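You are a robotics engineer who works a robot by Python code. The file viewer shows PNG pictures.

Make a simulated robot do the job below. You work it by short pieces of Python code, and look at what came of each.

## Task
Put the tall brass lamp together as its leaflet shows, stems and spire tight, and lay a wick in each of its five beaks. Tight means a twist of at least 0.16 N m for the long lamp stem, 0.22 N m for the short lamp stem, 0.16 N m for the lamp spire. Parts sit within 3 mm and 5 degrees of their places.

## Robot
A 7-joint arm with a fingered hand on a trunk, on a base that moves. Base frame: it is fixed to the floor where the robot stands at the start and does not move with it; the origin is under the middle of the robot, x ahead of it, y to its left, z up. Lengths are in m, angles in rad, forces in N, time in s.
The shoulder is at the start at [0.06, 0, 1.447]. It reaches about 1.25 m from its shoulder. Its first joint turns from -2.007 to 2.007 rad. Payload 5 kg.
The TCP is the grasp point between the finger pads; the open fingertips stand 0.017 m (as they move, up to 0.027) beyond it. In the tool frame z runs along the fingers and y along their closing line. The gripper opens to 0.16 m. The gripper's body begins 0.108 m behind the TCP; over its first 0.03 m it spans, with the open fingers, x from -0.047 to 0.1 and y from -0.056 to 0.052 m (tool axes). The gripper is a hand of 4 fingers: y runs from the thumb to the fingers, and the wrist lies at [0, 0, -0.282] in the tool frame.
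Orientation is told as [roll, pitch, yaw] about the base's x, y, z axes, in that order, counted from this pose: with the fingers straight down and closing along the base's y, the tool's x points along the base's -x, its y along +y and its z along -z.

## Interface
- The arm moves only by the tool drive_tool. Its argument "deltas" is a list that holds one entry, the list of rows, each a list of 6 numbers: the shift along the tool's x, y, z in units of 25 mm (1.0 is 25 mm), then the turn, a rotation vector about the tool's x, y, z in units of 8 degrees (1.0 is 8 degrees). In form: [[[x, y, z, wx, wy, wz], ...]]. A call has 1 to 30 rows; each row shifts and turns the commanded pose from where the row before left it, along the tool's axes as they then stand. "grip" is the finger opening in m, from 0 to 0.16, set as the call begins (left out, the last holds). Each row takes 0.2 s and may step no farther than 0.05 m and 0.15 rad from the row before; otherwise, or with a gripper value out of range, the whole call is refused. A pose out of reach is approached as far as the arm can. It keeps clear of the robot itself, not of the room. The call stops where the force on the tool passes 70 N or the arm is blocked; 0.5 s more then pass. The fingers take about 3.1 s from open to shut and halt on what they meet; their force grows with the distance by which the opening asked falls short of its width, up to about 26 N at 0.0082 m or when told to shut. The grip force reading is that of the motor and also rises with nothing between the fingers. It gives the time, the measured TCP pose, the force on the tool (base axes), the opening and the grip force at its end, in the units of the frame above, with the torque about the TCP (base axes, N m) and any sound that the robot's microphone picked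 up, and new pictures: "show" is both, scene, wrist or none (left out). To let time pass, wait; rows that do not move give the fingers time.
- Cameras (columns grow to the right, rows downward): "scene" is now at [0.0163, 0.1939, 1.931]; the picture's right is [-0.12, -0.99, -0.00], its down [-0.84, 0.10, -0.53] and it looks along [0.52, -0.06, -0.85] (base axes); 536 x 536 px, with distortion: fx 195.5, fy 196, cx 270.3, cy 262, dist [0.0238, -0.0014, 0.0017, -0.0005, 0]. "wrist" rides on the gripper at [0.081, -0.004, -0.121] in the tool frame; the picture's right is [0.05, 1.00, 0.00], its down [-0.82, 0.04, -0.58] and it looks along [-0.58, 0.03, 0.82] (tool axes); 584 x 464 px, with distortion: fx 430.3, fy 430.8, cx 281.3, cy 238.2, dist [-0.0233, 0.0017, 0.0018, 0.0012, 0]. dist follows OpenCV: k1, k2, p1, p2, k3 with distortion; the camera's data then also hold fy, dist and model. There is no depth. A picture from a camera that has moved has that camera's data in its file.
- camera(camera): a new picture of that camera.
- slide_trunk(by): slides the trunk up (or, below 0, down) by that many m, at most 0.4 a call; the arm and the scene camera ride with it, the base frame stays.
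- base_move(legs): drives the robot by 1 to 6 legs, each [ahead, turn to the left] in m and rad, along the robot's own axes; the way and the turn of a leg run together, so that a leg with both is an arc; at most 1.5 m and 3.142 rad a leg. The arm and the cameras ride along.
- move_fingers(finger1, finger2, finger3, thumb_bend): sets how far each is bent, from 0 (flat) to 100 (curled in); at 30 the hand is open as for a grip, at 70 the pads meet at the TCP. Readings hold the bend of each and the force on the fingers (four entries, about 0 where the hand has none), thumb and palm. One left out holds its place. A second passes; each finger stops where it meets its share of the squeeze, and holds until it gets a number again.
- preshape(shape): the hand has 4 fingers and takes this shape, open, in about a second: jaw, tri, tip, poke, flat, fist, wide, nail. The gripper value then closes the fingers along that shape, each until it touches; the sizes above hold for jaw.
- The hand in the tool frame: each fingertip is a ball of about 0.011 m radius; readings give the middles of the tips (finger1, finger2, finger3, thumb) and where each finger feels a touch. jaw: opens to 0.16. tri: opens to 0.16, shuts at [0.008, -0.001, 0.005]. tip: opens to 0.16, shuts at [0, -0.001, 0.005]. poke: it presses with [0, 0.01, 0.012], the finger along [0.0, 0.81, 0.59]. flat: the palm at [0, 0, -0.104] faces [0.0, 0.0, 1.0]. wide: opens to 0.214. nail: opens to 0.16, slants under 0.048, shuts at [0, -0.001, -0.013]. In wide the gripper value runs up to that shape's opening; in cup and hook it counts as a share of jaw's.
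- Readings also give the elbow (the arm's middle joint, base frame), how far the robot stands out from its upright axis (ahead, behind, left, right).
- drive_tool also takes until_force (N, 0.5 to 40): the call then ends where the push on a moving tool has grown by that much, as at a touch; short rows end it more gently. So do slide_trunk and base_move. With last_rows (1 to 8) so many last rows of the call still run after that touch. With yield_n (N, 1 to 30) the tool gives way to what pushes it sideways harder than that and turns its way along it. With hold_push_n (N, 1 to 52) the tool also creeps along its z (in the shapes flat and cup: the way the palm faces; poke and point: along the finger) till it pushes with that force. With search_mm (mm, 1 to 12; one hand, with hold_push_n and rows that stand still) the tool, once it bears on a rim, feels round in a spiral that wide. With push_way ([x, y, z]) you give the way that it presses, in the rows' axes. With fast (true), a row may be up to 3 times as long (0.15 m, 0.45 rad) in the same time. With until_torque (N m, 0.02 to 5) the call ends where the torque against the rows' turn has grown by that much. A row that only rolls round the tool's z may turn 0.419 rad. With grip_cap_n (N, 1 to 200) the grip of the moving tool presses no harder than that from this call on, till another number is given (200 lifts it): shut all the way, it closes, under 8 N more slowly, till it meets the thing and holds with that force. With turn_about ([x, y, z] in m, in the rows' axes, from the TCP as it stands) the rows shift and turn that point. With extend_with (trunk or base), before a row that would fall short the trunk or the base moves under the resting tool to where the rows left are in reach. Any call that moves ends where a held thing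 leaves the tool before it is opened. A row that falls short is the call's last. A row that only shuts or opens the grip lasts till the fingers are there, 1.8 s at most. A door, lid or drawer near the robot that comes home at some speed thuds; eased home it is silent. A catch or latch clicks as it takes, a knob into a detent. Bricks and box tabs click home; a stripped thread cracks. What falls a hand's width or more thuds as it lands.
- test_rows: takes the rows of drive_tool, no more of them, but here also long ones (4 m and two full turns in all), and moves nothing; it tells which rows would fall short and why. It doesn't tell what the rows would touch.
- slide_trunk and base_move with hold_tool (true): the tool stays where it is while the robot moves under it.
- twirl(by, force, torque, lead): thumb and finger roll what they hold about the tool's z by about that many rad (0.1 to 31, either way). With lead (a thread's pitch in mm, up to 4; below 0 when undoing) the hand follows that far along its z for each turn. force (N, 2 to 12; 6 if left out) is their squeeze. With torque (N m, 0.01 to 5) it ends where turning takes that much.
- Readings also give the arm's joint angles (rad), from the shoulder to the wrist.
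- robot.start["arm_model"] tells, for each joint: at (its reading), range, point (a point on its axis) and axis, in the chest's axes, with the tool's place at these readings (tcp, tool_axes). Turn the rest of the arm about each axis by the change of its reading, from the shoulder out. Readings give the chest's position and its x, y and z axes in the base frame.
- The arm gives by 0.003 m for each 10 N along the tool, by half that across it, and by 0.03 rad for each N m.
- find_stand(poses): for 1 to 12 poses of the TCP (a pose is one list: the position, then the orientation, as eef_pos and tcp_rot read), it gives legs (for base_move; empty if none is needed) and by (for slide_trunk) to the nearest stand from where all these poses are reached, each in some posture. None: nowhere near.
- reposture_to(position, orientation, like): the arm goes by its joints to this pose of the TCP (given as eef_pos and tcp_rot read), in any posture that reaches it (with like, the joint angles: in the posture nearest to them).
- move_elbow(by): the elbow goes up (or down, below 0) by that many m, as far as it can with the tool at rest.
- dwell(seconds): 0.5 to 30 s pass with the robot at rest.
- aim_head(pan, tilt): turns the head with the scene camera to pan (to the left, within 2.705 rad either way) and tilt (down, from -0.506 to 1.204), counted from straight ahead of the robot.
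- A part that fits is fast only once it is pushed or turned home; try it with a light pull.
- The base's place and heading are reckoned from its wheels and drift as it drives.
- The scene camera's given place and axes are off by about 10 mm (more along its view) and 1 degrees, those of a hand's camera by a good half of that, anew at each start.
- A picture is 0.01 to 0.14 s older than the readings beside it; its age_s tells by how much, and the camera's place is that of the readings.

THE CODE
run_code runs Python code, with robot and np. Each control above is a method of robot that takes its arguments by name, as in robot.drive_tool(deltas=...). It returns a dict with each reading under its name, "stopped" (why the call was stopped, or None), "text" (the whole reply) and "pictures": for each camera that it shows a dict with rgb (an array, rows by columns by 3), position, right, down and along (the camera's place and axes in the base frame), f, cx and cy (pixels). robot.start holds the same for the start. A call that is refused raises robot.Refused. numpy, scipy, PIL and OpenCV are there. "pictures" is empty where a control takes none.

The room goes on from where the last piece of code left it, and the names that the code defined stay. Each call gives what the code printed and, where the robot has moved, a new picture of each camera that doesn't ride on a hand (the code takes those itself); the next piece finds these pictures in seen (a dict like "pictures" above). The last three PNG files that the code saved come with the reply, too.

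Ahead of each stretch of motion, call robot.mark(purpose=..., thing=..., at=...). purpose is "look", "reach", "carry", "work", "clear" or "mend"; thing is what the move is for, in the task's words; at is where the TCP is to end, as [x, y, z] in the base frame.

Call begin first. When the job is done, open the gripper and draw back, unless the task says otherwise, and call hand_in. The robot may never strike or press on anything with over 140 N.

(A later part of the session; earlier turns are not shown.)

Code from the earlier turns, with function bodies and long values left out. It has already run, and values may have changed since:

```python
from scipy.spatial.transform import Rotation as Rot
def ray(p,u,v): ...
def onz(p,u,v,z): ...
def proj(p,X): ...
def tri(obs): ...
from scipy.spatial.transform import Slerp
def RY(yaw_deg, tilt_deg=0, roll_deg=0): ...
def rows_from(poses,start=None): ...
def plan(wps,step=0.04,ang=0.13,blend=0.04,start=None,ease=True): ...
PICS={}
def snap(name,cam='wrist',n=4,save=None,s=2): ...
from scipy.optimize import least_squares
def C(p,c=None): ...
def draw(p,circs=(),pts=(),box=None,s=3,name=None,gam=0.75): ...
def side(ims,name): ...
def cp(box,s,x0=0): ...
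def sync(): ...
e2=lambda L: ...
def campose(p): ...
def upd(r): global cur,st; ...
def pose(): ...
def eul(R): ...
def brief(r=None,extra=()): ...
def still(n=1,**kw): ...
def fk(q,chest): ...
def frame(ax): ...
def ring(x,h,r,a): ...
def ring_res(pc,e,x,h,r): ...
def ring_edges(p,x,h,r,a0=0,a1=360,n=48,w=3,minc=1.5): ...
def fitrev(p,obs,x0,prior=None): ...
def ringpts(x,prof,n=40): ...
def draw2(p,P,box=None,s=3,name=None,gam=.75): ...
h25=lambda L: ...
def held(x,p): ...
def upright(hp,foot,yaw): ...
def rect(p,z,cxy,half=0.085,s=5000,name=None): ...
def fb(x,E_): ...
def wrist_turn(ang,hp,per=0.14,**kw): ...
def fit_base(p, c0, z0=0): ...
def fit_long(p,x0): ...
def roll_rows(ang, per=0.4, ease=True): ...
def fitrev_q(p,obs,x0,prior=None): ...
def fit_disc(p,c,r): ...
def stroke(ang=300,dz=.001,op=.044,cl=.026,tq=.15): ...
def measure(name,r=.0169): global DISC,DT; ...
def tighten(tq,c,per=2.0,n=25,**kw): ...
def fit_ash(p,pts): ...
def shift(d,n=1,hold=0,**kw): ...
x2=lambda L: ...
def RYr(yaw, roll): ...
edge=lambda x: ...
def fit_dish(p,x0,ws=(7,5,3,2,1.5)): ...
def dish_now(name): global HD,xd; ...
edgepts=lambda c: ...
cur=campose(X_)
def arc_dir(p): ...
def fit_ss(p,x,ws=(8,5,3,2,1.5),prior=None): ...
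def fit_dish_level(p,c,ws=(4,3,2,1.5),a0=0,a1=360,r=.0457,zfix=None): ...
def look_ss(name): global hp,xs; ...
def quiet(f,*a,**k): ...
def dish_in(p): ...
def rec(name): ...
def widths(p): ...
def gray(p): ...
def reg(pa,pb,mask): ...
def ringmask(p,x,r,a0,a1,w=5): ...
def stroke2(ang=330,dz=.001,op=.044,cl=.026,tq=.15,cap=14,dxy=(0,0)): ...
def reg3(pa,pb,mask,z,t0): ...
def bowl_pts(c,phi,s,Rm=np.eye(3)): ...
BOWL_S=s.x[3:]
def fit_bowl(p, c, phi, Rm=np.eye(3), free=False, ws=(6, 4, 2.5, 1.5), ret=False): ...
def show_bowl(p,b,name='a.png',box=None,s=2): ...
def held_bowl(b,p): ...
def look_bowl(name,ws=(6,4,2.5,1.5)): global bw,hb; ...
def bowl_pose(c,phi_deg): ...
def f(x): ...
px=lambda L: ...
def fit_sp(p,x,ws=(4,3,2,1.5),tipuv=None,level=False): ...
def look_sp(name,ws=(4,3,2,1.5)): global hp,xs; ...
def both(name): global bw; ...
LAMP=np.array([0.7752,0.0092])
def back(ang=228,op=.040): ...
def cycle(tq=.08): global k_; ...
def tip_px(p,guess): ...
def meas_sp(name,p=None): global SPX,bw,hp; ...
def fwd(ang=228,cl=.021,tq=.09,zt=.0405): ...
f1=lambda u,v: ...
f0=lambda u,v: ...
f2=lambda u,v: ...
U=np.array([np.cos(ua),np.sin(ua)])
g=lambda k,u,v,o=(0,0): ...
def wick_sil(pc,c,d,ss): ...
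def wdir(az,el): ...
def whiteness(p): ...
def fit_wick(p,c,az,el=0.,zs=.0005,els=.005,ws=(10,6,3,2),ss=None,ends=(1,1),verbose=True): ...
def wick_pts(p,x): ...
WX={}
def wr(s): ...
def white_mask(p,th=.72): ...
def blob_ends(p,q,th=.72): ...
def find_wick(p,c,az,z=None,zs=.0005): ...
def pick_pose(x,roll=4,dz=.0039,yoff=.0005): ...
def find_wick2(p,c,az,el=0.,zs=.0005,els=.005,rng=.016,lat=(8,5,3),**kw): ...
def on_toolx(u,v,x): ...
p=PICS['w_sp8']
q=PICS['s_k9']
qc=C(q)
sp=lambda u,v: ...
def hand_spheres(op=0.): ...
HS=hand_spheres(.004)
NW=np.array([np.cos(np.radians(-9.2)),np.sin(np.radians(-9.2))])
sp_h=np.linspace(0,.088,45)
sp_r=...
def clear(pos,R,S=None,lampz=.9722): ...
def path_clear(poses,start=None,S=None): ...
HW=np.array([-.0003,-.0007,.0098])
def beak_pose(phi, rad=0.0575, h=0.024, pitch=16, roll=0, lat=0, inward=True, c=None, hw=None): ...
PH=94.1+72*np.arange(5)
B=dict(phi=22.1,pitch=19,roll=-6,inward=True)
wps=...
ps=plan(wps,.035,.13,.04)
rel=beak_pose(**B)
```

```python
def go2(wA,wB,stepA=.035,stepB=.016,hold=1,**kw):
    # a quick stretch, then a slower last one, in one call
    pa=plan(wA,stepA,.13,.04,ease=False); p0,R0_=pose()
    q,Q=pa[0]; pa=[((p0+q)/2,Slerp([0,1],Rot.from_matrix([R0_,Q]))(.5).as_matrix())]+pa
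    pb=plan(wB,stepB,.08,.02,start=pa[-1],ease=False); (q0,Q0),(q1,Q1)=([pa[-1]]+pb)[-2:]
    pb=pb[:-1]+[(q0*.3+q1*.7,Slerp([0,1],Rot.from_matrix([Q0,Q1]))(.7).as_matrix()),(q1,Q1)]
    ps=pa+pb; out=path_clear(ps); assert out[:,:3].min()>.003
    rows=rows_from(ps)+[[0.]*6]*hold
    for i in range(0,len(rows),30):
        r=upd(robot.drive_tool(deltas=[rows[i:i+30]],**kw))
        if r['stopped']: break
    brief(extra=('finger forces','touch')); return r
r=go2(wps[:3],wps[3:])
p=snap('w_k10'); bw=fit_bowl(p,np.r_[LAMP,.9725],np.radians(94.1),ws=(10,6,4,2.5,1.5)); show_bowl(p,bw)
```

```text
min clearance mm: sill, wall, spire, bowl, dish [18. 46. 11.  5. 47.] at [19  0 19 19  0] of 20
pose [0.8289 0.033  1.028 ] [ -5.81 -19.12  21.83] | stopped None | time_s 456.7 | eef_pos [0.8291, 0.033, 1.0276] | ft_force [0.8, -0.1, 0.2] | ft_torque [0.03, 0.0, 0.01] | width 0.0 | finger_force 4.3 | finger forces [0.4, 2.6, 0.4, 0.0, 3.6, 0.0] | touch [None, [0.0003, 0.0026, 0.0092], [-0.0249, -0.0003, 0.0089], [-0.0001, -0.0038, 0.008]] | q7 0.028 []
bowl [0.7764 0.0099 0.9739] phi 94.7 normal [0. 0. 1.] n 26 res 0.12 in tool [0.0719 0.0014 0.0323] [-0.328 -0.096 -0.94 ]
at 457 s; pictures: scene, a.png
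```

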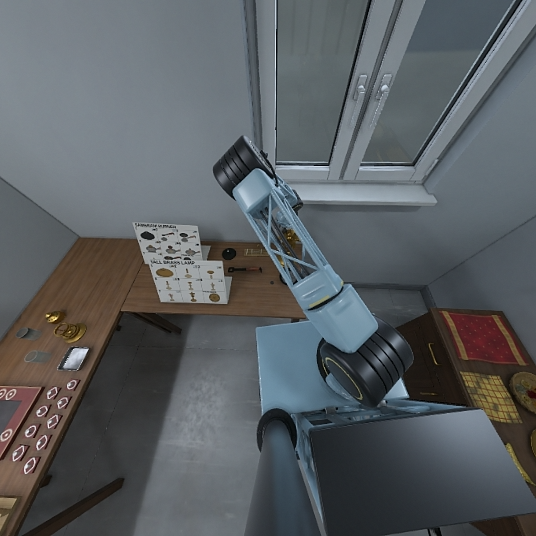

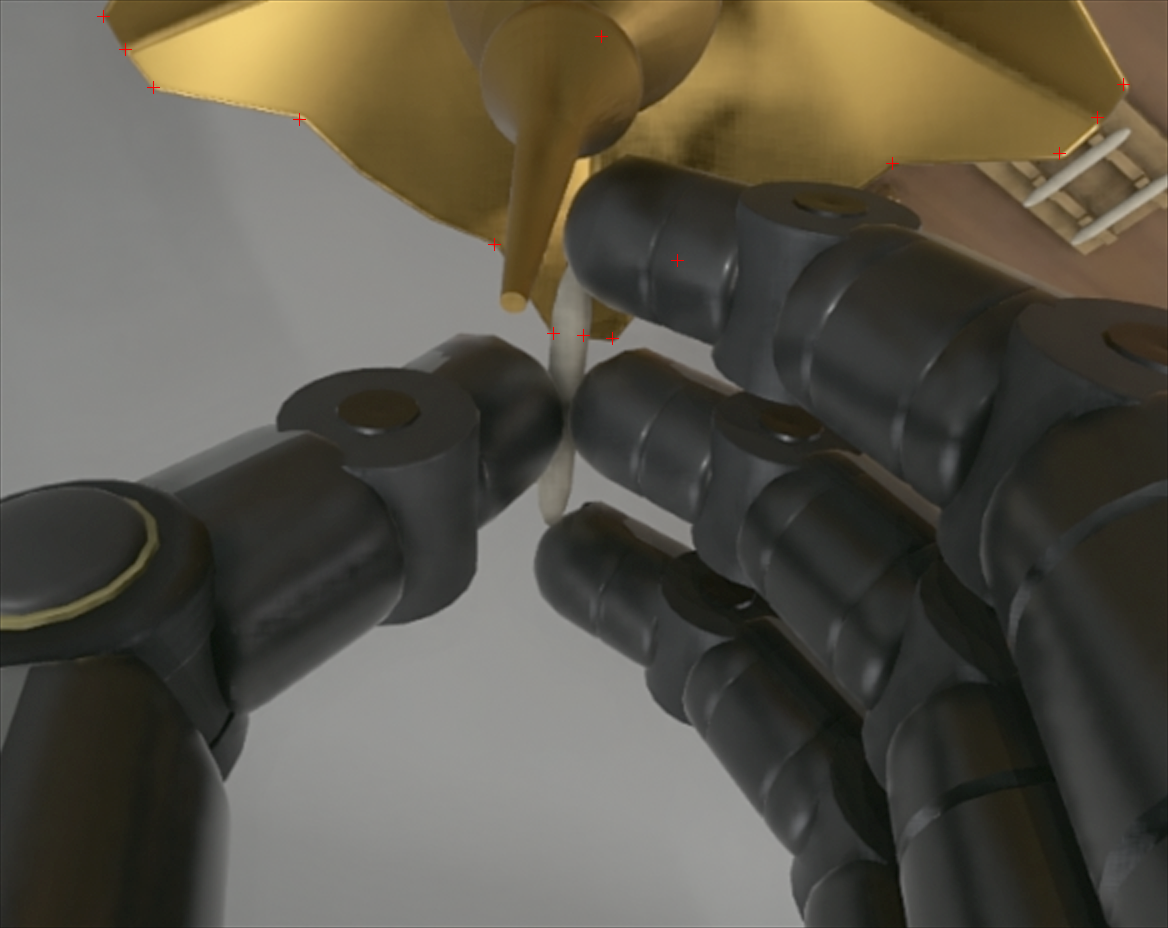

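```python
def bowl_true(b,p):
    tp,R=campose(p); v=b[0]-C(p)['position']; v/=np.linalg.norm(v); look=-R[:,0]
    return b[0]-.0013*look
def in_beak(X,c,phi):
    er=np.array([np.cos(np.radians(phi)),np.sin(np.radians(phi)),0]); et=np.cross([0,0,1],er); d=X-c; return (np.array([d@er,d@et,d[2]])*1000).round(1)
def lower_wick(B,c,h=.0235,rad=.0578):
    w1=beak_pose(rad=rad+.0012,h=h+.009,c=c,**B); w2=beak_pose(rad=rad,h=h,c=c,**B)
    rows=rows_from(plan([w1],step=.0045,ease=False))+rows_from(plan([w2],step=.0022,ease=False,start=w1),w1)
    r=upd(robot.drive_tool(deltas=[rows],until_force=2.5)); brief(extra=('finger forces','touch')); return r
cB=bowl_true(bw,p); B['phi']=np.degrees(bw[1])-72; print(cB,in_beak(cur[0]+cur[1]@HW,cB,B['phi']))
r=lower_wick(B,cB)
p=snap('w_k11'); bw=fit_bowl(p,bw[0],bw[1],ws=(8,4,2.5,1.5)); show_bowl(p,bw); cB=bowl_true(bw,p); print(in_beak(cur[0]+cur[1]@HW,cB,np.degrees(bw[1])-72))
```

```text
[0.7752 0.0095 0.9735] [62.  -0.7 45.4]
pose [0.8254 0.0318 1.0091] [ -5.78 -19.19  22.87] | stopped stopped in row 8: the force on the tool changed by as much as was asked; the commanded pose now lies on the row's line, as far along as the tool got | time_s 458.8 | eef_pos [0.8265, 0.0328, 1.0086] | ft_force [0.4, -0.5, 0.8] | ft_torque [0.0, 0.01, -0.01] | width 0.0 | finger_force 3.8 | finger forces [0.0, 3.4, 0.1, 0.1, 2.9, 0.0] | touch [None, [0.0018, 0.0064, 0.0109], None, [-0.0008, -0.0028, 0.0076]] | q7 -0.038 []
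bowl [0.7766 0.0099 0.9738] phi 94.6 normal [0. 0. 1.] n 34 res 0.41 in tool [0.0621 0.0004 0.0158] [-0.329 -0.095 -0.94 ]
[58.2 -0.2 26.7]
at 459 s; pictures: scene, a.png
```

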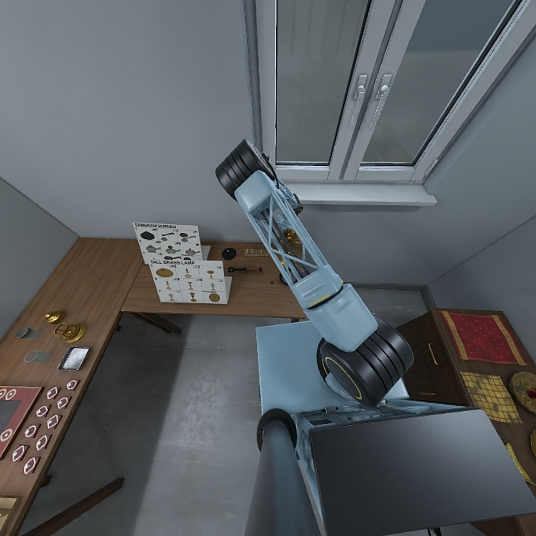

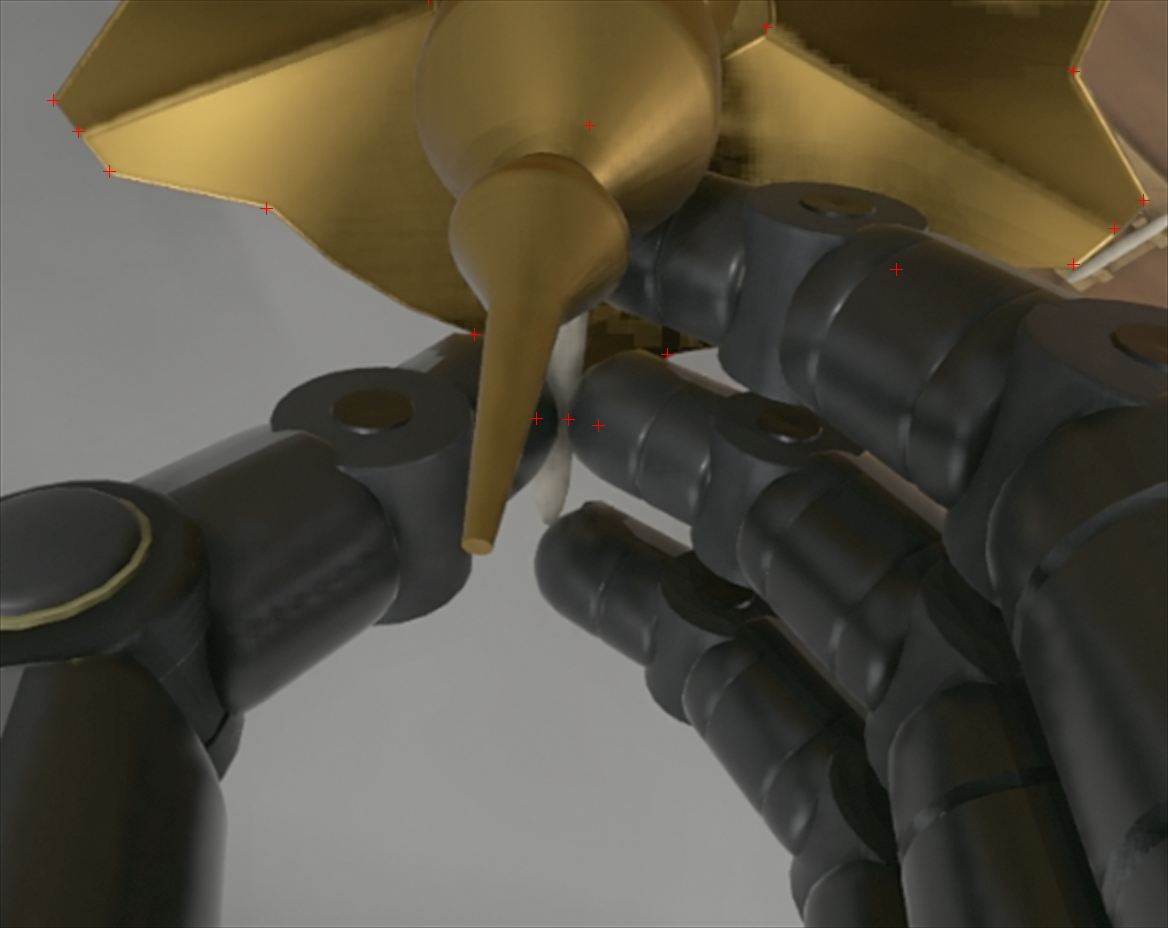

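```python
robot.mark(purpose='clear',thing='wick',at=[float(v) for v in beak_pose(rad=.064,h=.05,c=cB,**B)[0]])
r=upd(robot.drive_tool(deltas=[[[0.]*6]*3],grip=.012)); brief(extra=('finger forces',))
p=snap('w_k12',save='a.png')
```

```text
pose [0.8259 0.0297 1.0111] [ -5.87 -19.12  22.78] | stopped None | time_s 460.7 | eef_pos [0.8244, 0.0306, 1.0112] | ft_force [-0.1, -3.2, 4.3] | ft_torque [-0.01, 0.06, 0.02] | width 0.0134 | finger_force 0.1 | finger forces [2.7, 2.7, 0.0, 0.1, 0.0, 0.0] | q7 -0.035 []
at 461 s; pictures: scene, a.png
```

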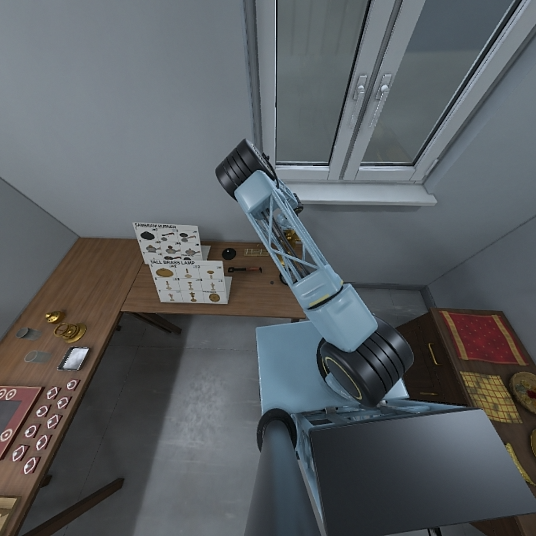

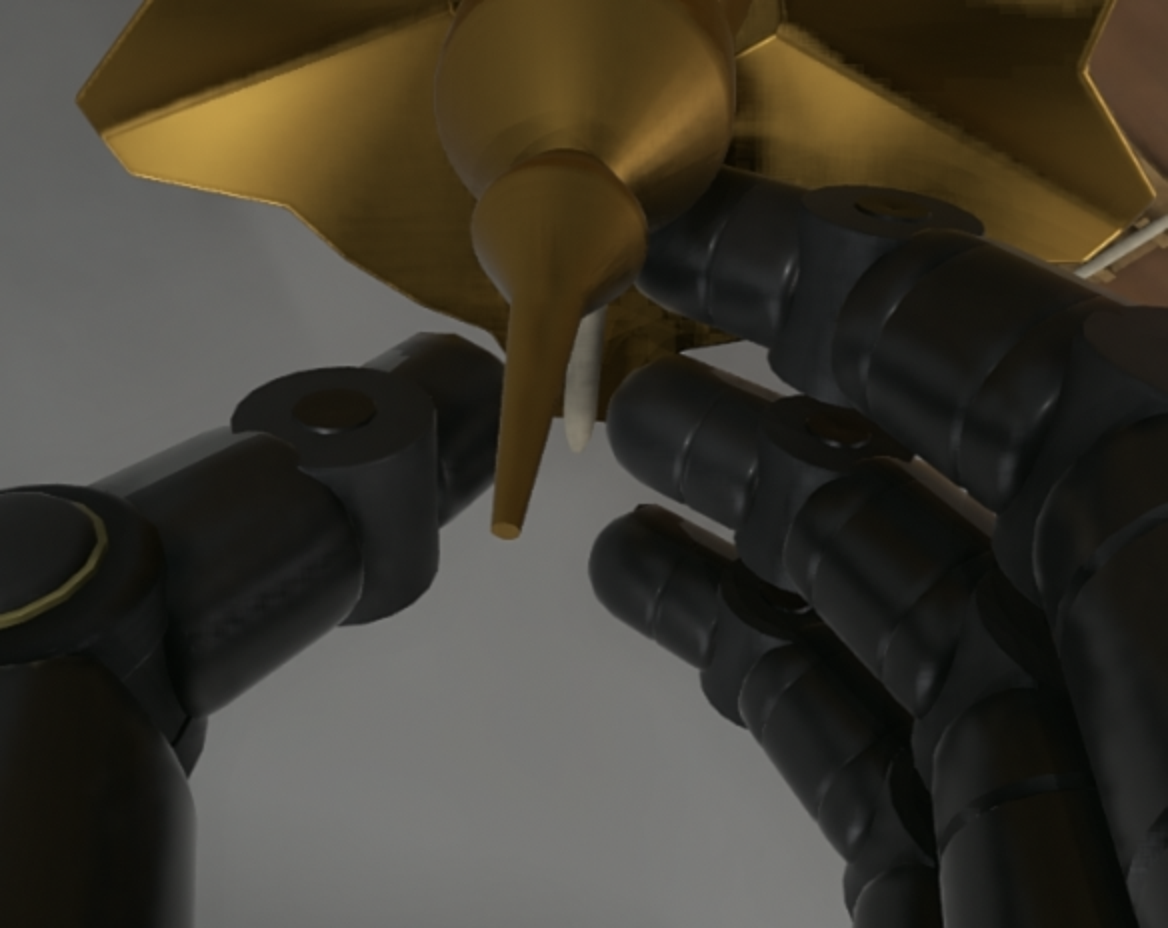

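```python
GS=np.arctan2(.0125,.0528)
def rest_wick(c,phi,rad):
    er=np.array([np.cos(np.radians(phi)),np.sin(np.radians(phi)),0]); return c+er*rad+[0,0,(rad-.0236)*np.tan(GS)+.0036],np.radians(phi),GS
def tip_rad(p,b,phi,uv):
    f=lambda r_:proj(C(p),(rest_wick(b[0],phi,r_[0])[0])[None])[0]-uv
    s=least_squares(f,[.08]); return s.x[0].round(4),s.fun.round(1)
p=PICS['w_k12']; bw=fit_bowl(p,bw[0],bw[1],ws=(10,6,4,2.5,1.5)); ph=np.degrees(bw[1])-72
print(tip_rad(p,bw,ph,np.array([577,451])/2-.25))
c,az,el=rest_wick(bw[0],ph,.0578); P=bowl_pts(bw[0],bw[1],BOWL_S)
draw2(p,np.vstack([wick_pts(p,np.r_[c,az,el])]+list(P.values())),(230,120,350,250),7,'a.png',gam=.55)
```

```text
bowl [0.7771 0.0094 0.974 ] phi 94.9 normal [0. 0. 1.] n 31 res 0.41 in tool [0.0621 0.002  0.0177] [-0.328 -0.097 -0.94 ]
(np.float64(0.0812), array([-0.8, -0.1]))
at 461 s; pictures: a.png
```

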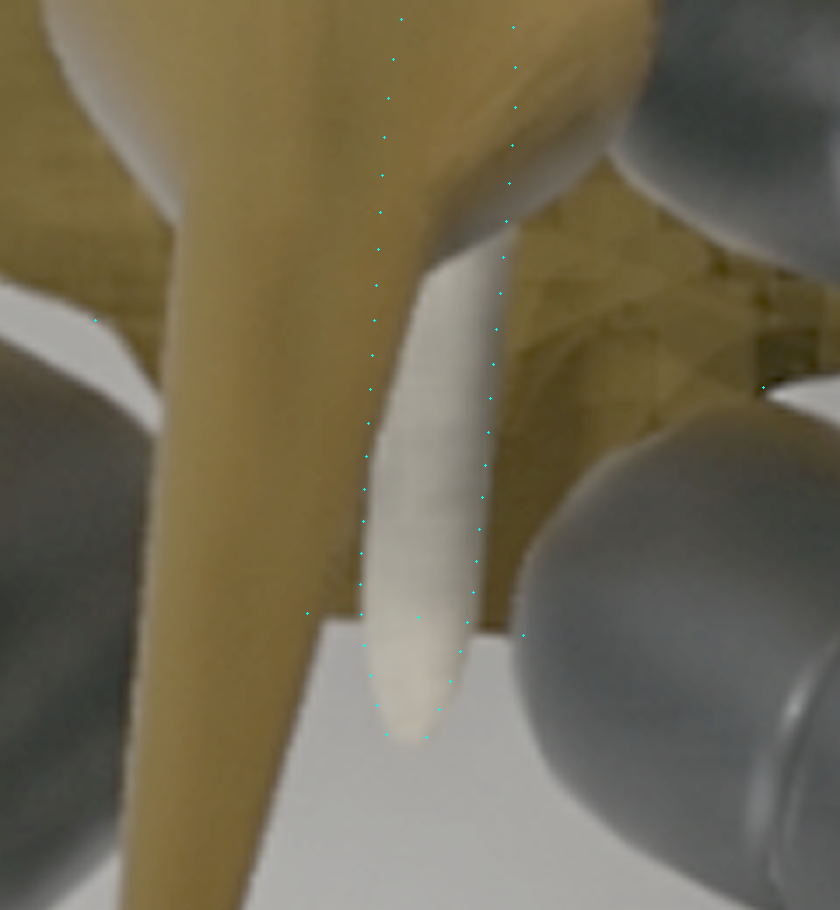

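```python
LAMP=np.array([0.7754,0.0093]); PHI0=94.6
def hover_wick(x,z=.784):
    q,R=pick_pose(x); return (np.r_[q[:2],z],R)
hv=hover_wick(WX[3]); 
ps1=plan([beak_pose(rad=.064,h=.046,**B)],.009,ease=False)
wA=[beak_pose(rad=.066,lat=.04,h=.052,**B),beak_pose(rad=.066,lat=.125,h=.056,**B),([0.765,0.20,0.93],RY(0)),([0.80,0.195,0.802],RYr(-8,3))]
def go3(ps1,wA,wB,stepA=.04,stepB=.02,hold=1,marks=None,**kw):
    pa=ps1+plan(wA,stepA,.14,.04,start=ps1[-1],ease=False)
    pb=plan(wB,stepB,.08,.02,start=pa[-1],ease=False); (q0,Q0),(q1,Q1)=([pa[-1]]+pb)[-2:]
    pb=pb[:-1]+[(q0*.3+q1*.7,Slerp([0,1],Rot.from_matrix([Q0,Q1]))(.7).as_matrix()),(q1,Q1)]
    ps=pa+pb; out=path_clear(ps); assert out[:,:2].min()>.005 and out[:,2].min()>.001
    rows=rows_from(ps)+[[0.]*6]*hold
    for i in range(0,len(rows),30):
        r=upd(robot.drive_tool(deltas=[rows[i:i+30]],**kw))
        if r['stopped']: break
    brief(extra=('finger forces',)); return r
robot.mark(purpose='reach',thing='wick',at=[float(v) for v in pick_pose(WX[3])[0]])
r=go3(ps1,wA,[hv])
p=snap('w_k13'); WX[3]=find_wick2(p,WX[3][:3],WX[3][3]); draw2(p,wick_pts(p,WX[3]),None,2,'a.png',gam=.6)
```

```text
min clearance mm: sill, wall, spire, bowl, dish [18. 41.  6. -5. 73.] at [ 1 16  0  0 11] of 17
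pose [0.8474 0.1892 0.781 ] [ 3.82  0.06 -9.71] | stopped None | time_s 464.8 | eef_pos [0.8456, 0.189, 0.7804] | ft_force [-0.6, -0.9, -0.2] | ft_torque [-0.01, 0.01, 0.01] | width 0.0128 | finger_force 0.0 | finger forces [0.0, 0.0, 0.0, 0.0, 0.1, 0.0] | q7 1.379 []
ends 45.0 35.0 shift 0.0034 -0.0015 | wick [0.8523 0.1876 0.756 ] az -9.6 el 0.0 n 62 res 0.1 tool [-0.0052 -0.0024  0.0249] [-1.     0.002 -0.001] rack uv (np.float64(4.3), np.float64(-11.9))
at 465 s; pictures: scene, a.png
```

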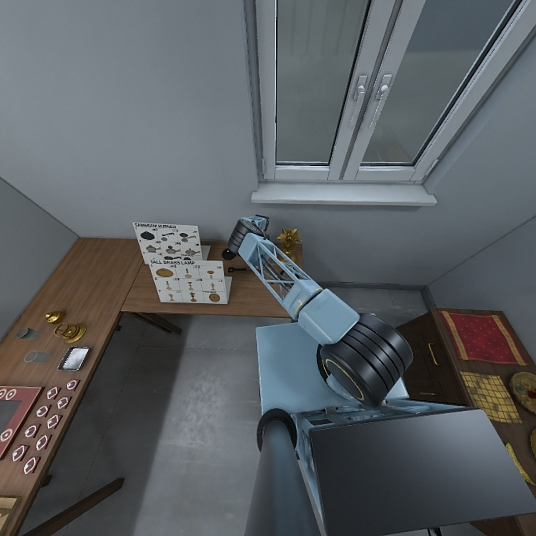

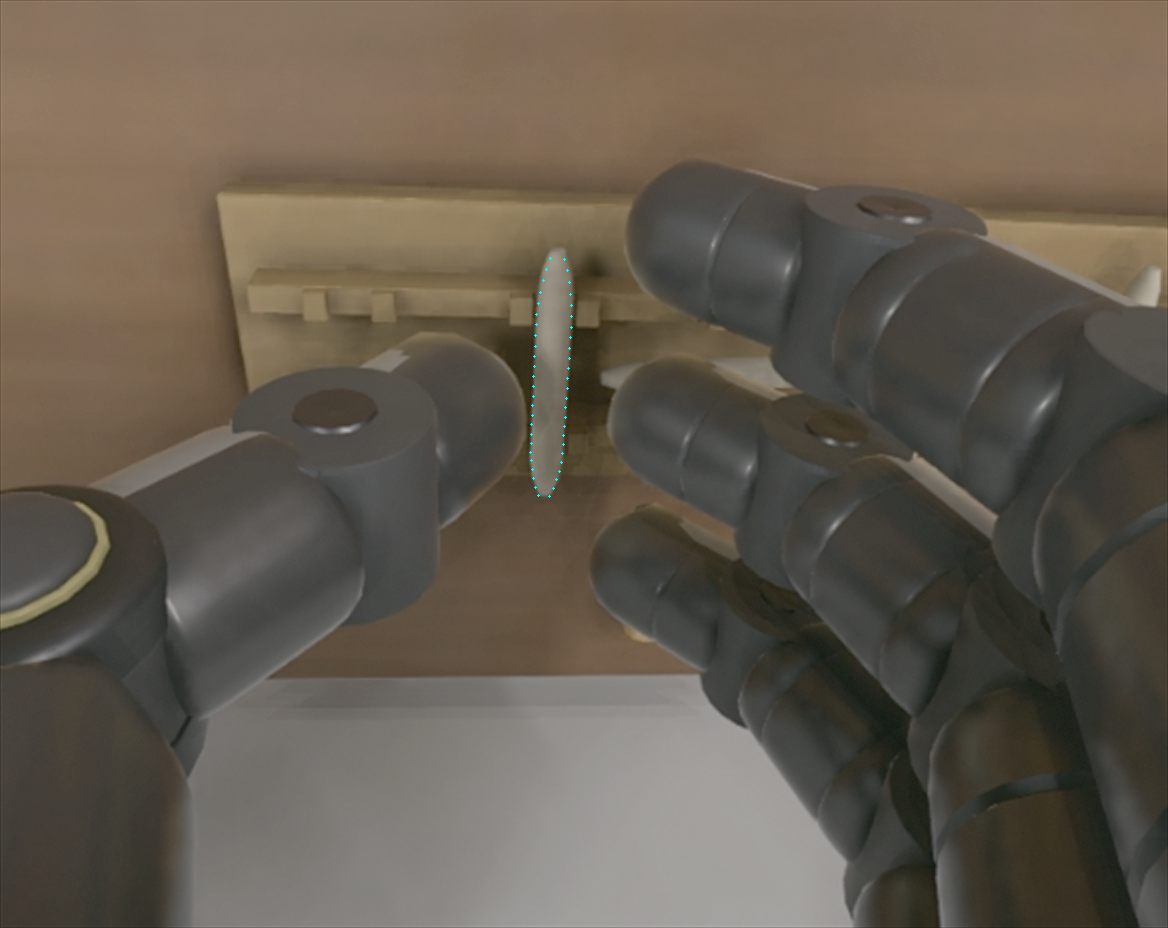

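```python
def descend_on(x,name):
    x=x.copy(); x[:2]-=.0003*U
    tg=pick_pose(x,yoff=0.); assert np.linalg.norm(tg[0][:2]-cur[0][:2])<.008
    w1=(tg[0]+[0,0,.0095],tg[1]); w2=(tg[0]-[0,0,.002],tg[1])
    rows=rows_from(plan([w1],step=.004,ang=.04,ease=False))+rows_from(plan([w2],step=.0019,ease=False,start=w1),w1)
    r=upd(robot.drive_tool(deltas=[rows],until_force=2.5)); brief(extra=('finger forces','touch'))
    p=snap(name); x=find_wick2(p,x[:3],x[3]); draw2(p,wick_pts(p,x),None,2,'a.png',gam=.6); return x
WX[3]=descend_on(WX[3],'w_k14')
```

```text
pose [0.8496 0.1889 0.7705] [ 3.9   0.06 -9.72] | stopped stopped in row 6: the force on the tool changed by as much as was asked; the commanded pose now lies on the row's line, as far along as the tool got | time_s 466.6 | eef_pos [0.85, 0.1897, 0.7694] | ft_force [-0.2, -0.2, 2.0] | ft_torque [0.02, 0.0, 0.04] | width 0.0127 | finger_force 0.1 | finger forces [0.0, 1.7, 0.0, 0.0, 0.0, 0.0] | touch [None, [-0.0023, 0.0143, 0.0189], None, None] | q7 1.396 []
ends 64.0 44.0 shift -0.001 0.001 | wick [0.8515 0.1884 0.756 ] az -9.6 el 0.0 n 60 res 0.11 tool [-0.002  -0.0012  0.0144] [-1.     0.002 -0.001] rack uv (np.float64(3.4), np.float64(-11.2))
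at 467 s; pictures: scene, a.png
```

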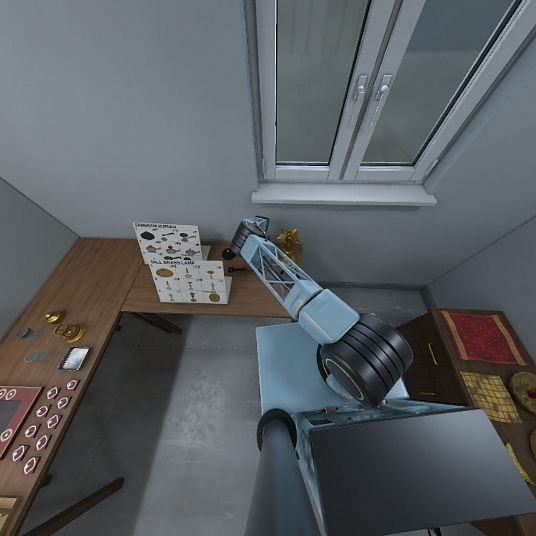

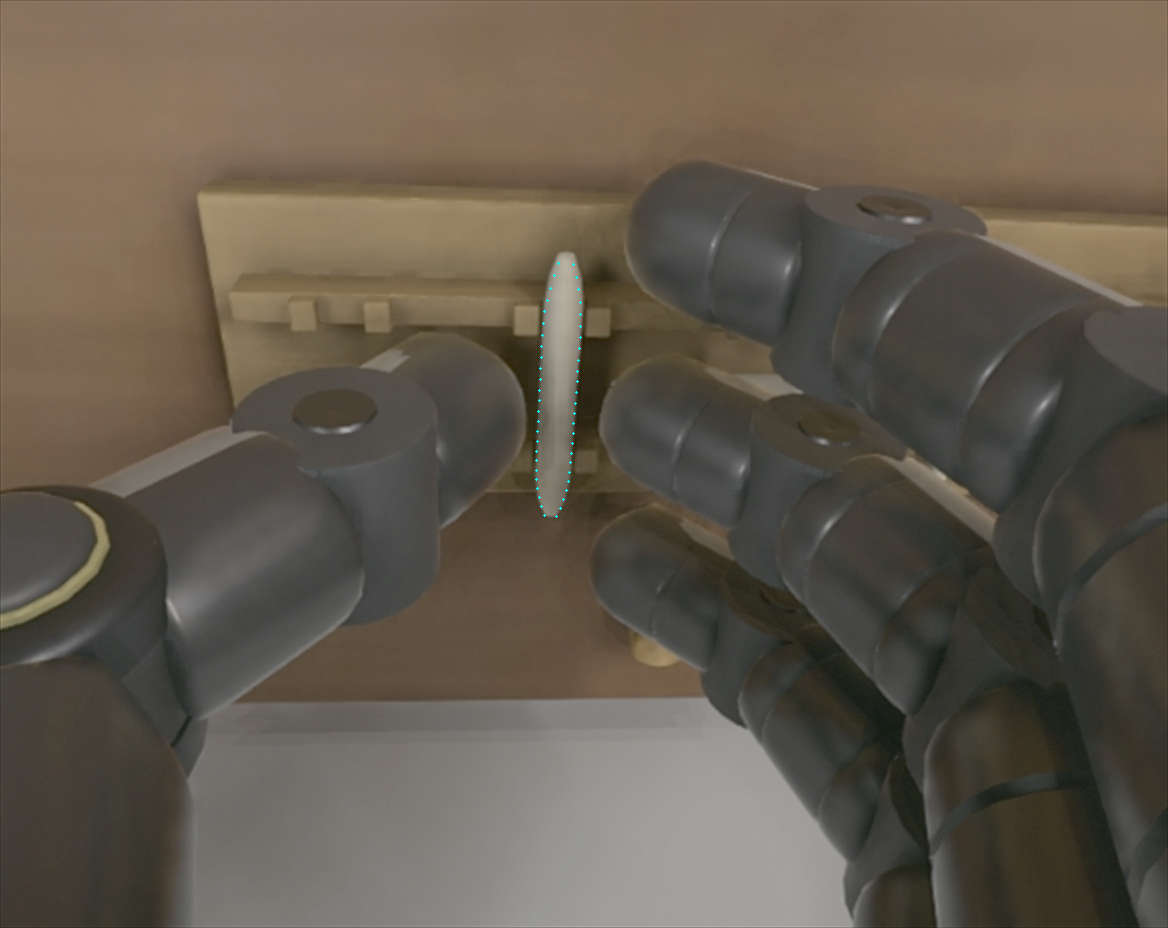

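```python
tp,R=pose(); Rn=RYr(np.degrees(WX[3][3]),7.5)
piv=np.array([0,.0145,.018]); tn=tp+R@piv-Rn@piv+[0,0,-.0008]+R@np.array([-.0004,-.001,0])
rows=rows_from([(tn,Rn)])
r=upd(robot.drive_tool(deltas=[rows+[[0.]*6]*4],grip=0.0,grip_cap_n=6)); brief(extra=('finger forces','fingertips','touch'))
p=snap('w_k15'); draw(p,s=2,name='a.png',gam=.6)
```

```text
pose [0.8492 0.1866 0.7686] [ 7.48 -0.31 -9.82] | stopped None | time_s 468.1 | eef_pos [0.8488, 0.1869, 0.7702] | ft_force [-0.4, 0.1, 1.1] | ft_torque [-0.03, 0.02, -0.02] | width 0.0001 | finger_force 6.0 | finger forces [1.1, 3.6, 0.0, 0.0, 4.3, 0.0] | fingertips [[0.0298, 0.0072, 0.0072], [0.0006, 0.0118, 0.0069], [-0.0298, 0.009, 0.0045], [0.0001, -0.0122, 0.004]] | touch [[0.0247, -0.0002, 0.0097], [-0.0005, 0.0019, 0.0087], None, [0.0004, -0.0029, 0.0085]] | q7 1.302 []
at 468 s; pictures: scene, a.png
```

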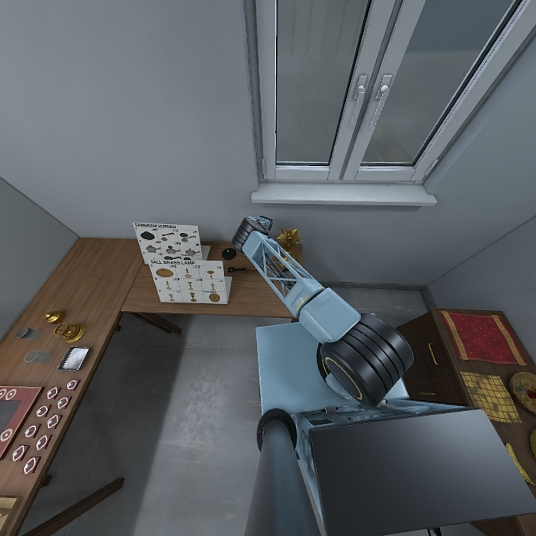

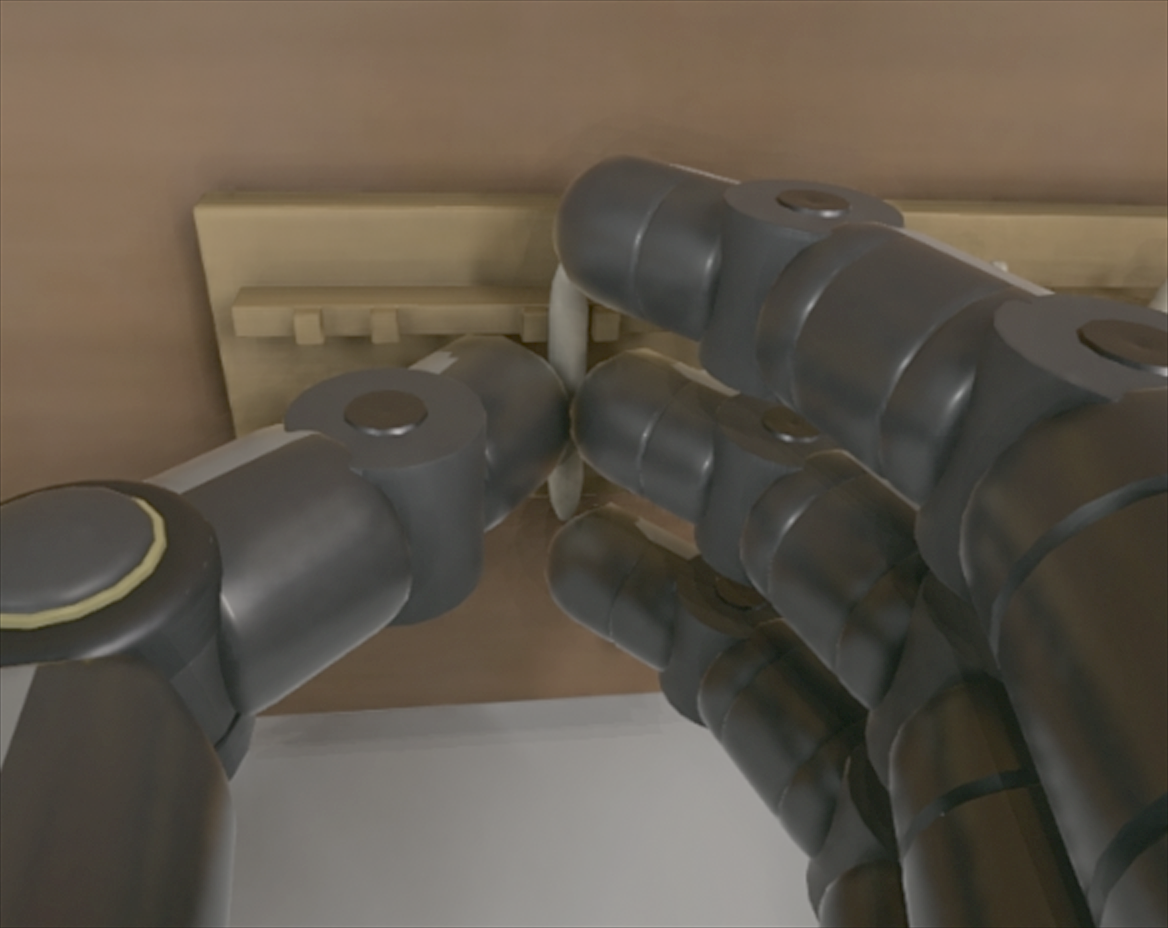

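```python
def lift_wick(name):
    r=upd(robot.drive_tool(deltas=[[list(cur[1].T@np.array([0,0,z])/.025)+[0,0,0] for z in (.003,.005,.008,.005)]])); brief(extra=('finger forces','fingertips','touch'))
    return snap(name)
def inhand(p,z=.0105):
    # the wick's line in the tool frame from its edges on the two free stretches, and its far tip
    tp,R=campose(p); c=tp+R@np.array([-.0015,-.0007,z]); d=-R[:,0]
    ss=np.r_[np.linspace(-.019,-.008,12),np.linspace(.012,.02,9)]
    x=fit_wick(p,c,np.arctan2(d[1],d[0]),np.arcsin(d[2]),ws=(6,4,2.5,2),ss=ss,ends=(0,1),verbose=False)
    hw,hd=R.T@(x[:3]-tp),R.T@wdir(x[3],x[4]); print('in hand',hw.round(4),'yaw',np.degrees(np.arctan2(-hd[1],-hd[0])).round(1)); return x,hw,hd
robot.mark(purpose='carry',thing='wick',at=[0.811,-0.033,1.009])
p=lift_wick('w_k16')
ims=[]
for k in ('w_k9','w_k16'):
    x,hw,hd=inhand(PICS[k]); ims.append(draw2(PICS[k],wick_pts(PICS[k],x),(230,100,340,290),5,gam=.6))
side(ims,'a.png')
```

```text
pose [0.8493 0.187  0.7888] [ 7.36 -0.32 -9.73] | stopped None | time_s 469.4 | eef_pos [0.8498, 0.1877, 0.789] | ft_force [0.3, 0.5, -0.3] | ft_torque [0.04, 0.03, 0.0] | width 0.0001 | finger_force 4.8 | finger forces [0.4, 2.9, 0.1, 0.0, 3.2, 0.0] | fingertips [[0.0301, 0.0057, 0.0065], [0.0006, 0.0118, 0.0069], [-0.0302, 0.0082, 0.0055], [0.0001, -0.0122, 0.004]] | touch [[0.0249, -0.0014, 0.009], [-0.0013, 0.0029, 0.0096], None, [0.0015, -0.0016, 0.0092]] | q7 1.288 []
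in hand [-0.0023 -0.0007  0.0105] yaw 0.3
in hand [0.1547 0.0043 0.0102] yaw -165.8
at 469 s; pictures: scene, a.png
```

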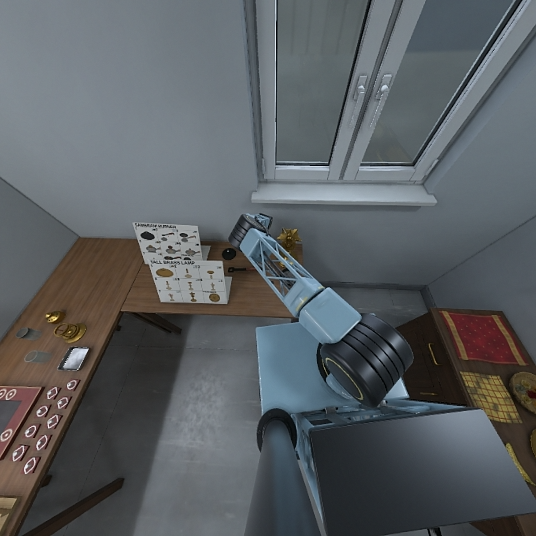

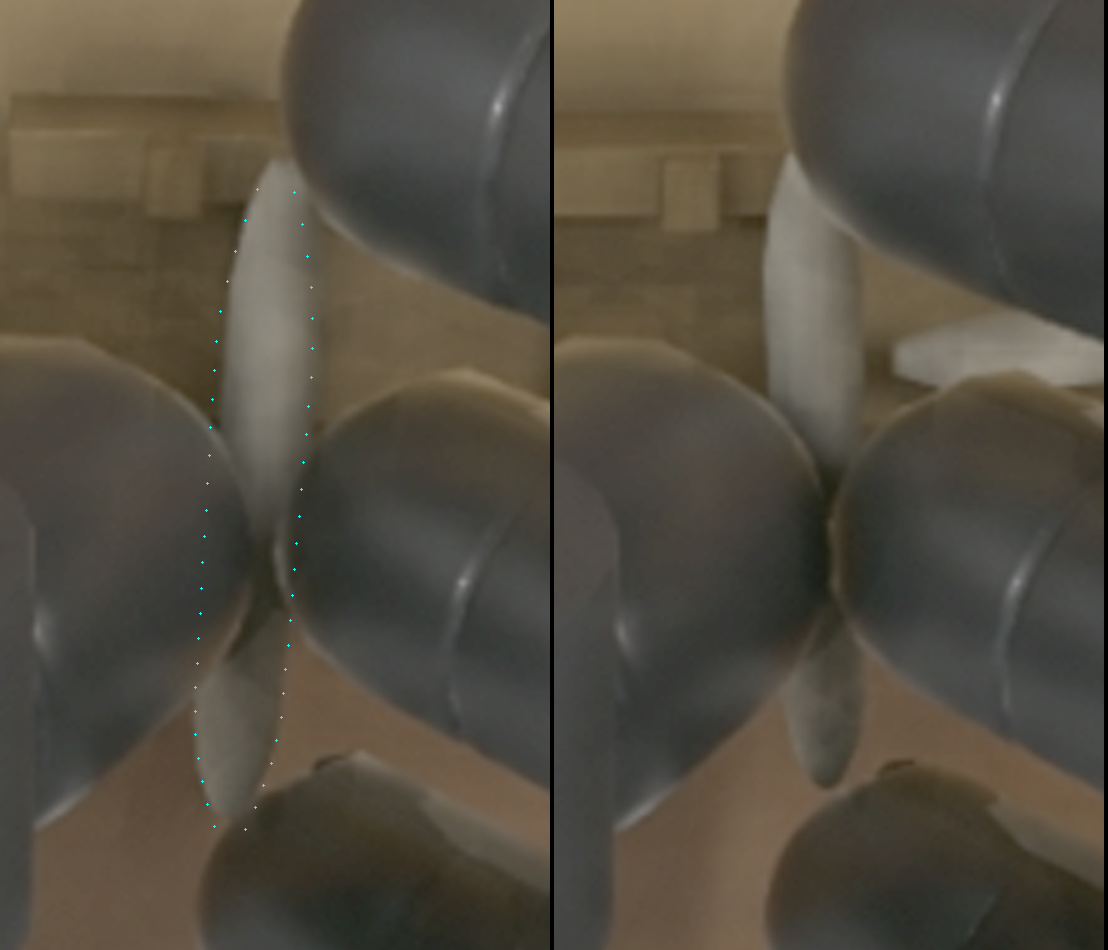

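```python
def on_toolz(p,uv,z):
    tp,R=campose(p); o,d=ray(C(p),*uv); o=R.T@(o-tp); d=R.T@d; return o+d*(z-o[2])/d[2]
def inhand2(p,far,near,z=.0105):
    cv=lambda q:(np.array(q)+.5)/5-.5+[230,100]
    A,B_=on_toolz(p,cv(far),z),on_toolz(p,cv(near),z); d=(B_-A)/np.linalg.norm(B_-A); c=A+d*.0243
    print('centre',c.round(4),'yaw',np.degrees(np.arctan2(d[1],d[0])).round(1)); return c,np.degrees(np.arctan2(d[1],d[0]))
c1,y1=inhand2(PICS['w_k9'],(231,820),(272,260)); c2,y2=inhand2(PICS['w_k16'],(272,788),(258,260))
# path to the beak right of the wall's normal, round the robot's side of the spire
def beak_pose(phi,rad=.0575,h=.024,pitch=16,roll=0,lat=0,inward=True,c=None,hw=None,wyaw=0):
    c=np.r_[LAMP,.9728] if c is None else c; hw=HW if hw is None else hw
    er=np.array([np.cos(np.radians(phi)),np.sin(np.radians(phi)),0]); et=np.cross([0,0,1],er)
    R=Rot.from_rotvec(-et*np.radians(pitch)).as_matrix()@RYr(phi if inward else phi-180,roll)@Rot.from_euler('z',-wyaw,degrees=True).as_matrix()
    return c+er*rad+et*lat+[0,0,h]-R@hw,R
HW=np.array([-.0003,-.0007,.0098])+(c2-c1); print(HW)
B=dict(phi=PHI0-144,pitch=18,roll=5,inward=True,wyaw=y2)
Bp=lambda **k:beak_pose(**{**B,**k})
wA=[([0.80,0.19,0.80],RYr(-10,4)),([0.715,0.16,0.93],RY(-20)),([0.655,0.05,1.03],RY(-40)),([0.69,-0.07,1.04],RY(-50)),Bp(rad=.075,lat=-.085,h=.056,pitch=3)]
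wB=[Bp(rad=.072,lat=-.045,h=.052,pitch=7),Bp(rad=.066,h=.044)]
pa=plan(wA,.04,.14,.04,ease=False); pb=plan(wB,.018,.08,.02,start=pa[-1],ease=False); out=path_clear(pa+pb); print((out[1::2]*1000).round())
print(robot.test_rows(deltas=[rows_from(pa+pb)])['text'][:300])
```

```text
centre [-0.0011 -0.0006  0.0105] yaw 0.3
centre [ 0.0018 -0.      0.0105] yaw -4.8
[ 0.0026 -0.0002  0.0098]
min clearance mm: sill, wall, spire, bowl, dish [ 8. 49. 15.  3. 57.] at [19 19 19  8  2] of 20
[[ 42.  73.  94.  40.  67.]
 [ 49.  99.  94.  29.  62.]
 [ 59. 120.  85.  20.  57.]
 [ 76. 139.  83.  20.  62.]
 [ 94. 157.  85.  25.  78.]
 [111. 172.  87.  25.  84.]
 [127. 182.  83.  25.  77.]
 [138. 192.  73.   8.  83.]
 [144. 201.  66.   7.  99.]
 [141. 200.  56.  19. 110.]
 [126. 187.  42.  24. 114.]
 [109. 169.  46.  28. 120.]
 [ 87. 146.  55.  32. 124.]
 [ 60. 117.  50.  30. 122.]
 [ 28.  83.  54.  29. 120.]
 [ 21.  74.  41.  26. 114.]
 [ 14.  66.  30.  23. 109.]
 [ 11.  59.  23.  19. 105.]
 [  9.  54.  16.  14. 100.]
 [  8.  49.  16.  10.  95.]]
every row is in reach
fingertips at the last pose, as now bent (base frame): [[0.808, -0.016, 1.012], [0.829, -0.036, 1.021], [0.843, -0.061, 1.031], [0.81, -0.05, 1.021]]
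at 469 s; pictures: scene
```

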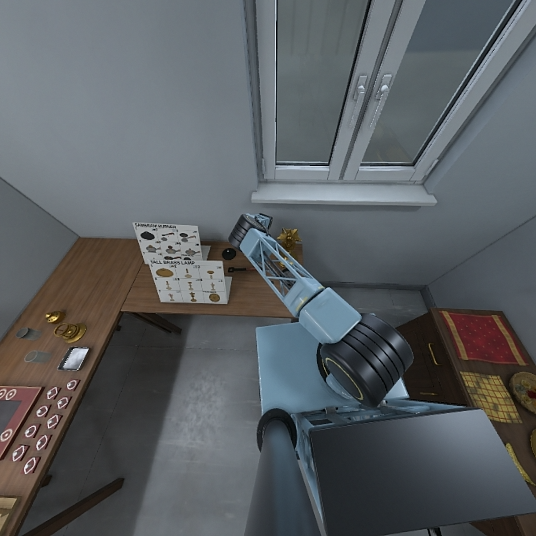

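```python
HW=np.array([.0014,-.0002,.0104]); B=dict(phi=PHI0-144,pitch=19,roll=6,inward=True,wyaw=y2)
wA=[([0.80,0.19,0.80],RYr(-10,4)),([0.715,0.165,0.95],RY(-22)),([0.66,0.06,1.045],RY(-40)),([0.69,-0.065,1.04],RY(-52)),Bp(rad=.073,lat=-.085,h=.054,pitch=4)]
wB=[Bp(rad=.069,lat=-.045,h=.050,pitch=9),Bp(rad=.063,h=.043)]
robot.mark(purpose='carry',thing='wick',at=[float(v) for v in Bp(h=.026)[0]])
r=go2(wA,wB,stepA=.04,stepB=.018)
p=snap('w_k17'); bw=fit_bowl(p,np.r_[LAMP,.9735],np.radians(PHI0),ws=(12,6,4,2.5,1.5)); show_bowl(p,bw); cB=bowl_true(bw,p); print(in_beak(cur[0]+cur[1]@HW,cB,np.degrees(bw[1])-144))
```

```text
min clearance mm: sill, wall, spire, bowl, dish [14. 49. 11.  9. 59.] at [21  0 20 21  3] of 22
pose [ 0.8167 -0.0387  1.025 ] [  7.61 -18.18 -54.38] | stopped None | time_s 474.6 | eef_pos [0.8159, -0.0392, 1.0246] | ft_force [-0.4, -0.1, 0.5] | ft_torque [0.0, 0.0, 0.03] | width 0.0001 | finger_force 2.9 | finger forces [0.2, 2.0, 0.0, 0.0, 2.5, 0.0] | touch [None, [-0.0016, 0.0022, 0.0106], None, [0.0009, -0.0026, 0.01]] | q7 1.478 []
bowl [0.7777 0.0064 0.9704] phi 94.6 normal [0. 0. 1.] n 28 res 0.25 in tool [ 0.0735 -0.0097  0.0323] [-0.312  0.126 -0.942]
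[62.9  1.1 44.7]
at 475 s; pictures: scene, a.png
```

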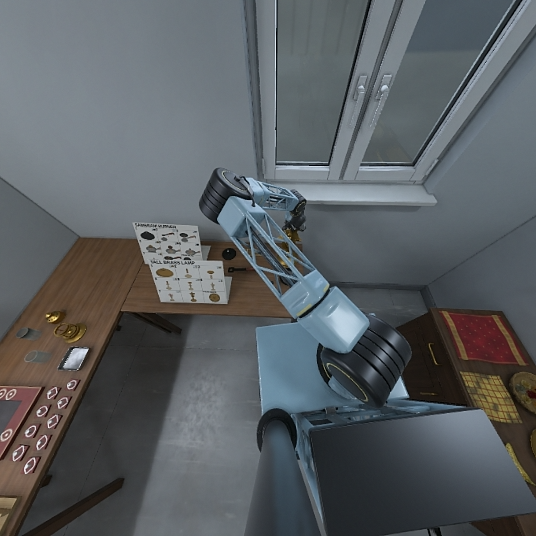

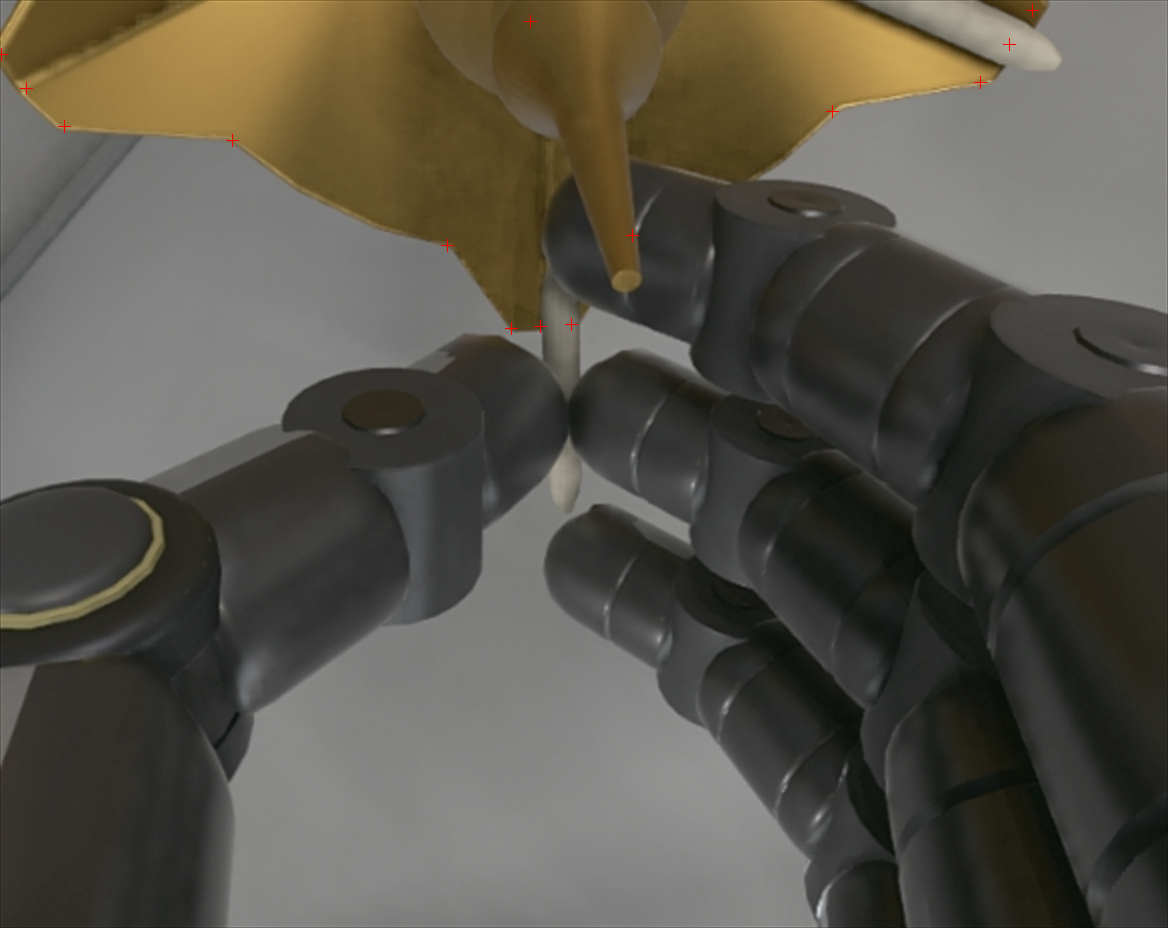

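```python
def fit_bowl_pts(p,ob,c0,phi0):
    # ob: list of (kind, index, u, v) in 2x pixels; index counts beaks from phi0
    pc=C(p)
    def f(x):
        P=bowl_pts(x[:3],x[3],BOWL_S); return np.concatenate([proj(pc,P[k][i][None])[0]-(np.array([u,v])/2-.25) for k,i,u,v in ob])
    s=least_squares(f,np.r_[c0,phi0]); print(s.x.round(4),np.degrees(s.x[3]).round(1),np.abs(s.fun).max().round(1)); return s.x
p=PICS['w_k17']
x=fit_bowl_pts(p,[('tcM',4,993,81),('rimM',4,838,110),('tcM',3,511,331),('rimM',3,449,246),('rimP',2,233,141),('tcP',2,64,127),('tip',2,22,90)],bw[0],bw[1])
bw=fit_bowl(p,x[:3],x[3],ws=(2.5,2,1.5)); show_bowl(p,bw); cB=bowl_true(bw,p); print(in_beak(cur[0]+cur[1]@HW,cB,np.degrees(bw[1])-144))
print(on_toolz(p,np.array([568,512])/2-.25,.011),on_toolz(p,np.array([560,310])/2-.25,.011))
```

```text
[0.7773 0.0074 0.9721 1.6531] 94.7 1.5
bowl [0.7776 0.0074 0.9717] phi 94.7 normal [-0.  0.  1.] n 26 res 0.42 in tool [ 0.0739 -0.009   0.0309] [-0.312  0.126 -0.942]
[63.7  0.3 43.4]
[-0.0222  0.0019  0.011 ] [ 0.0158 -0.0017  0.011 ]
at 475 s; pictures: a.png
```

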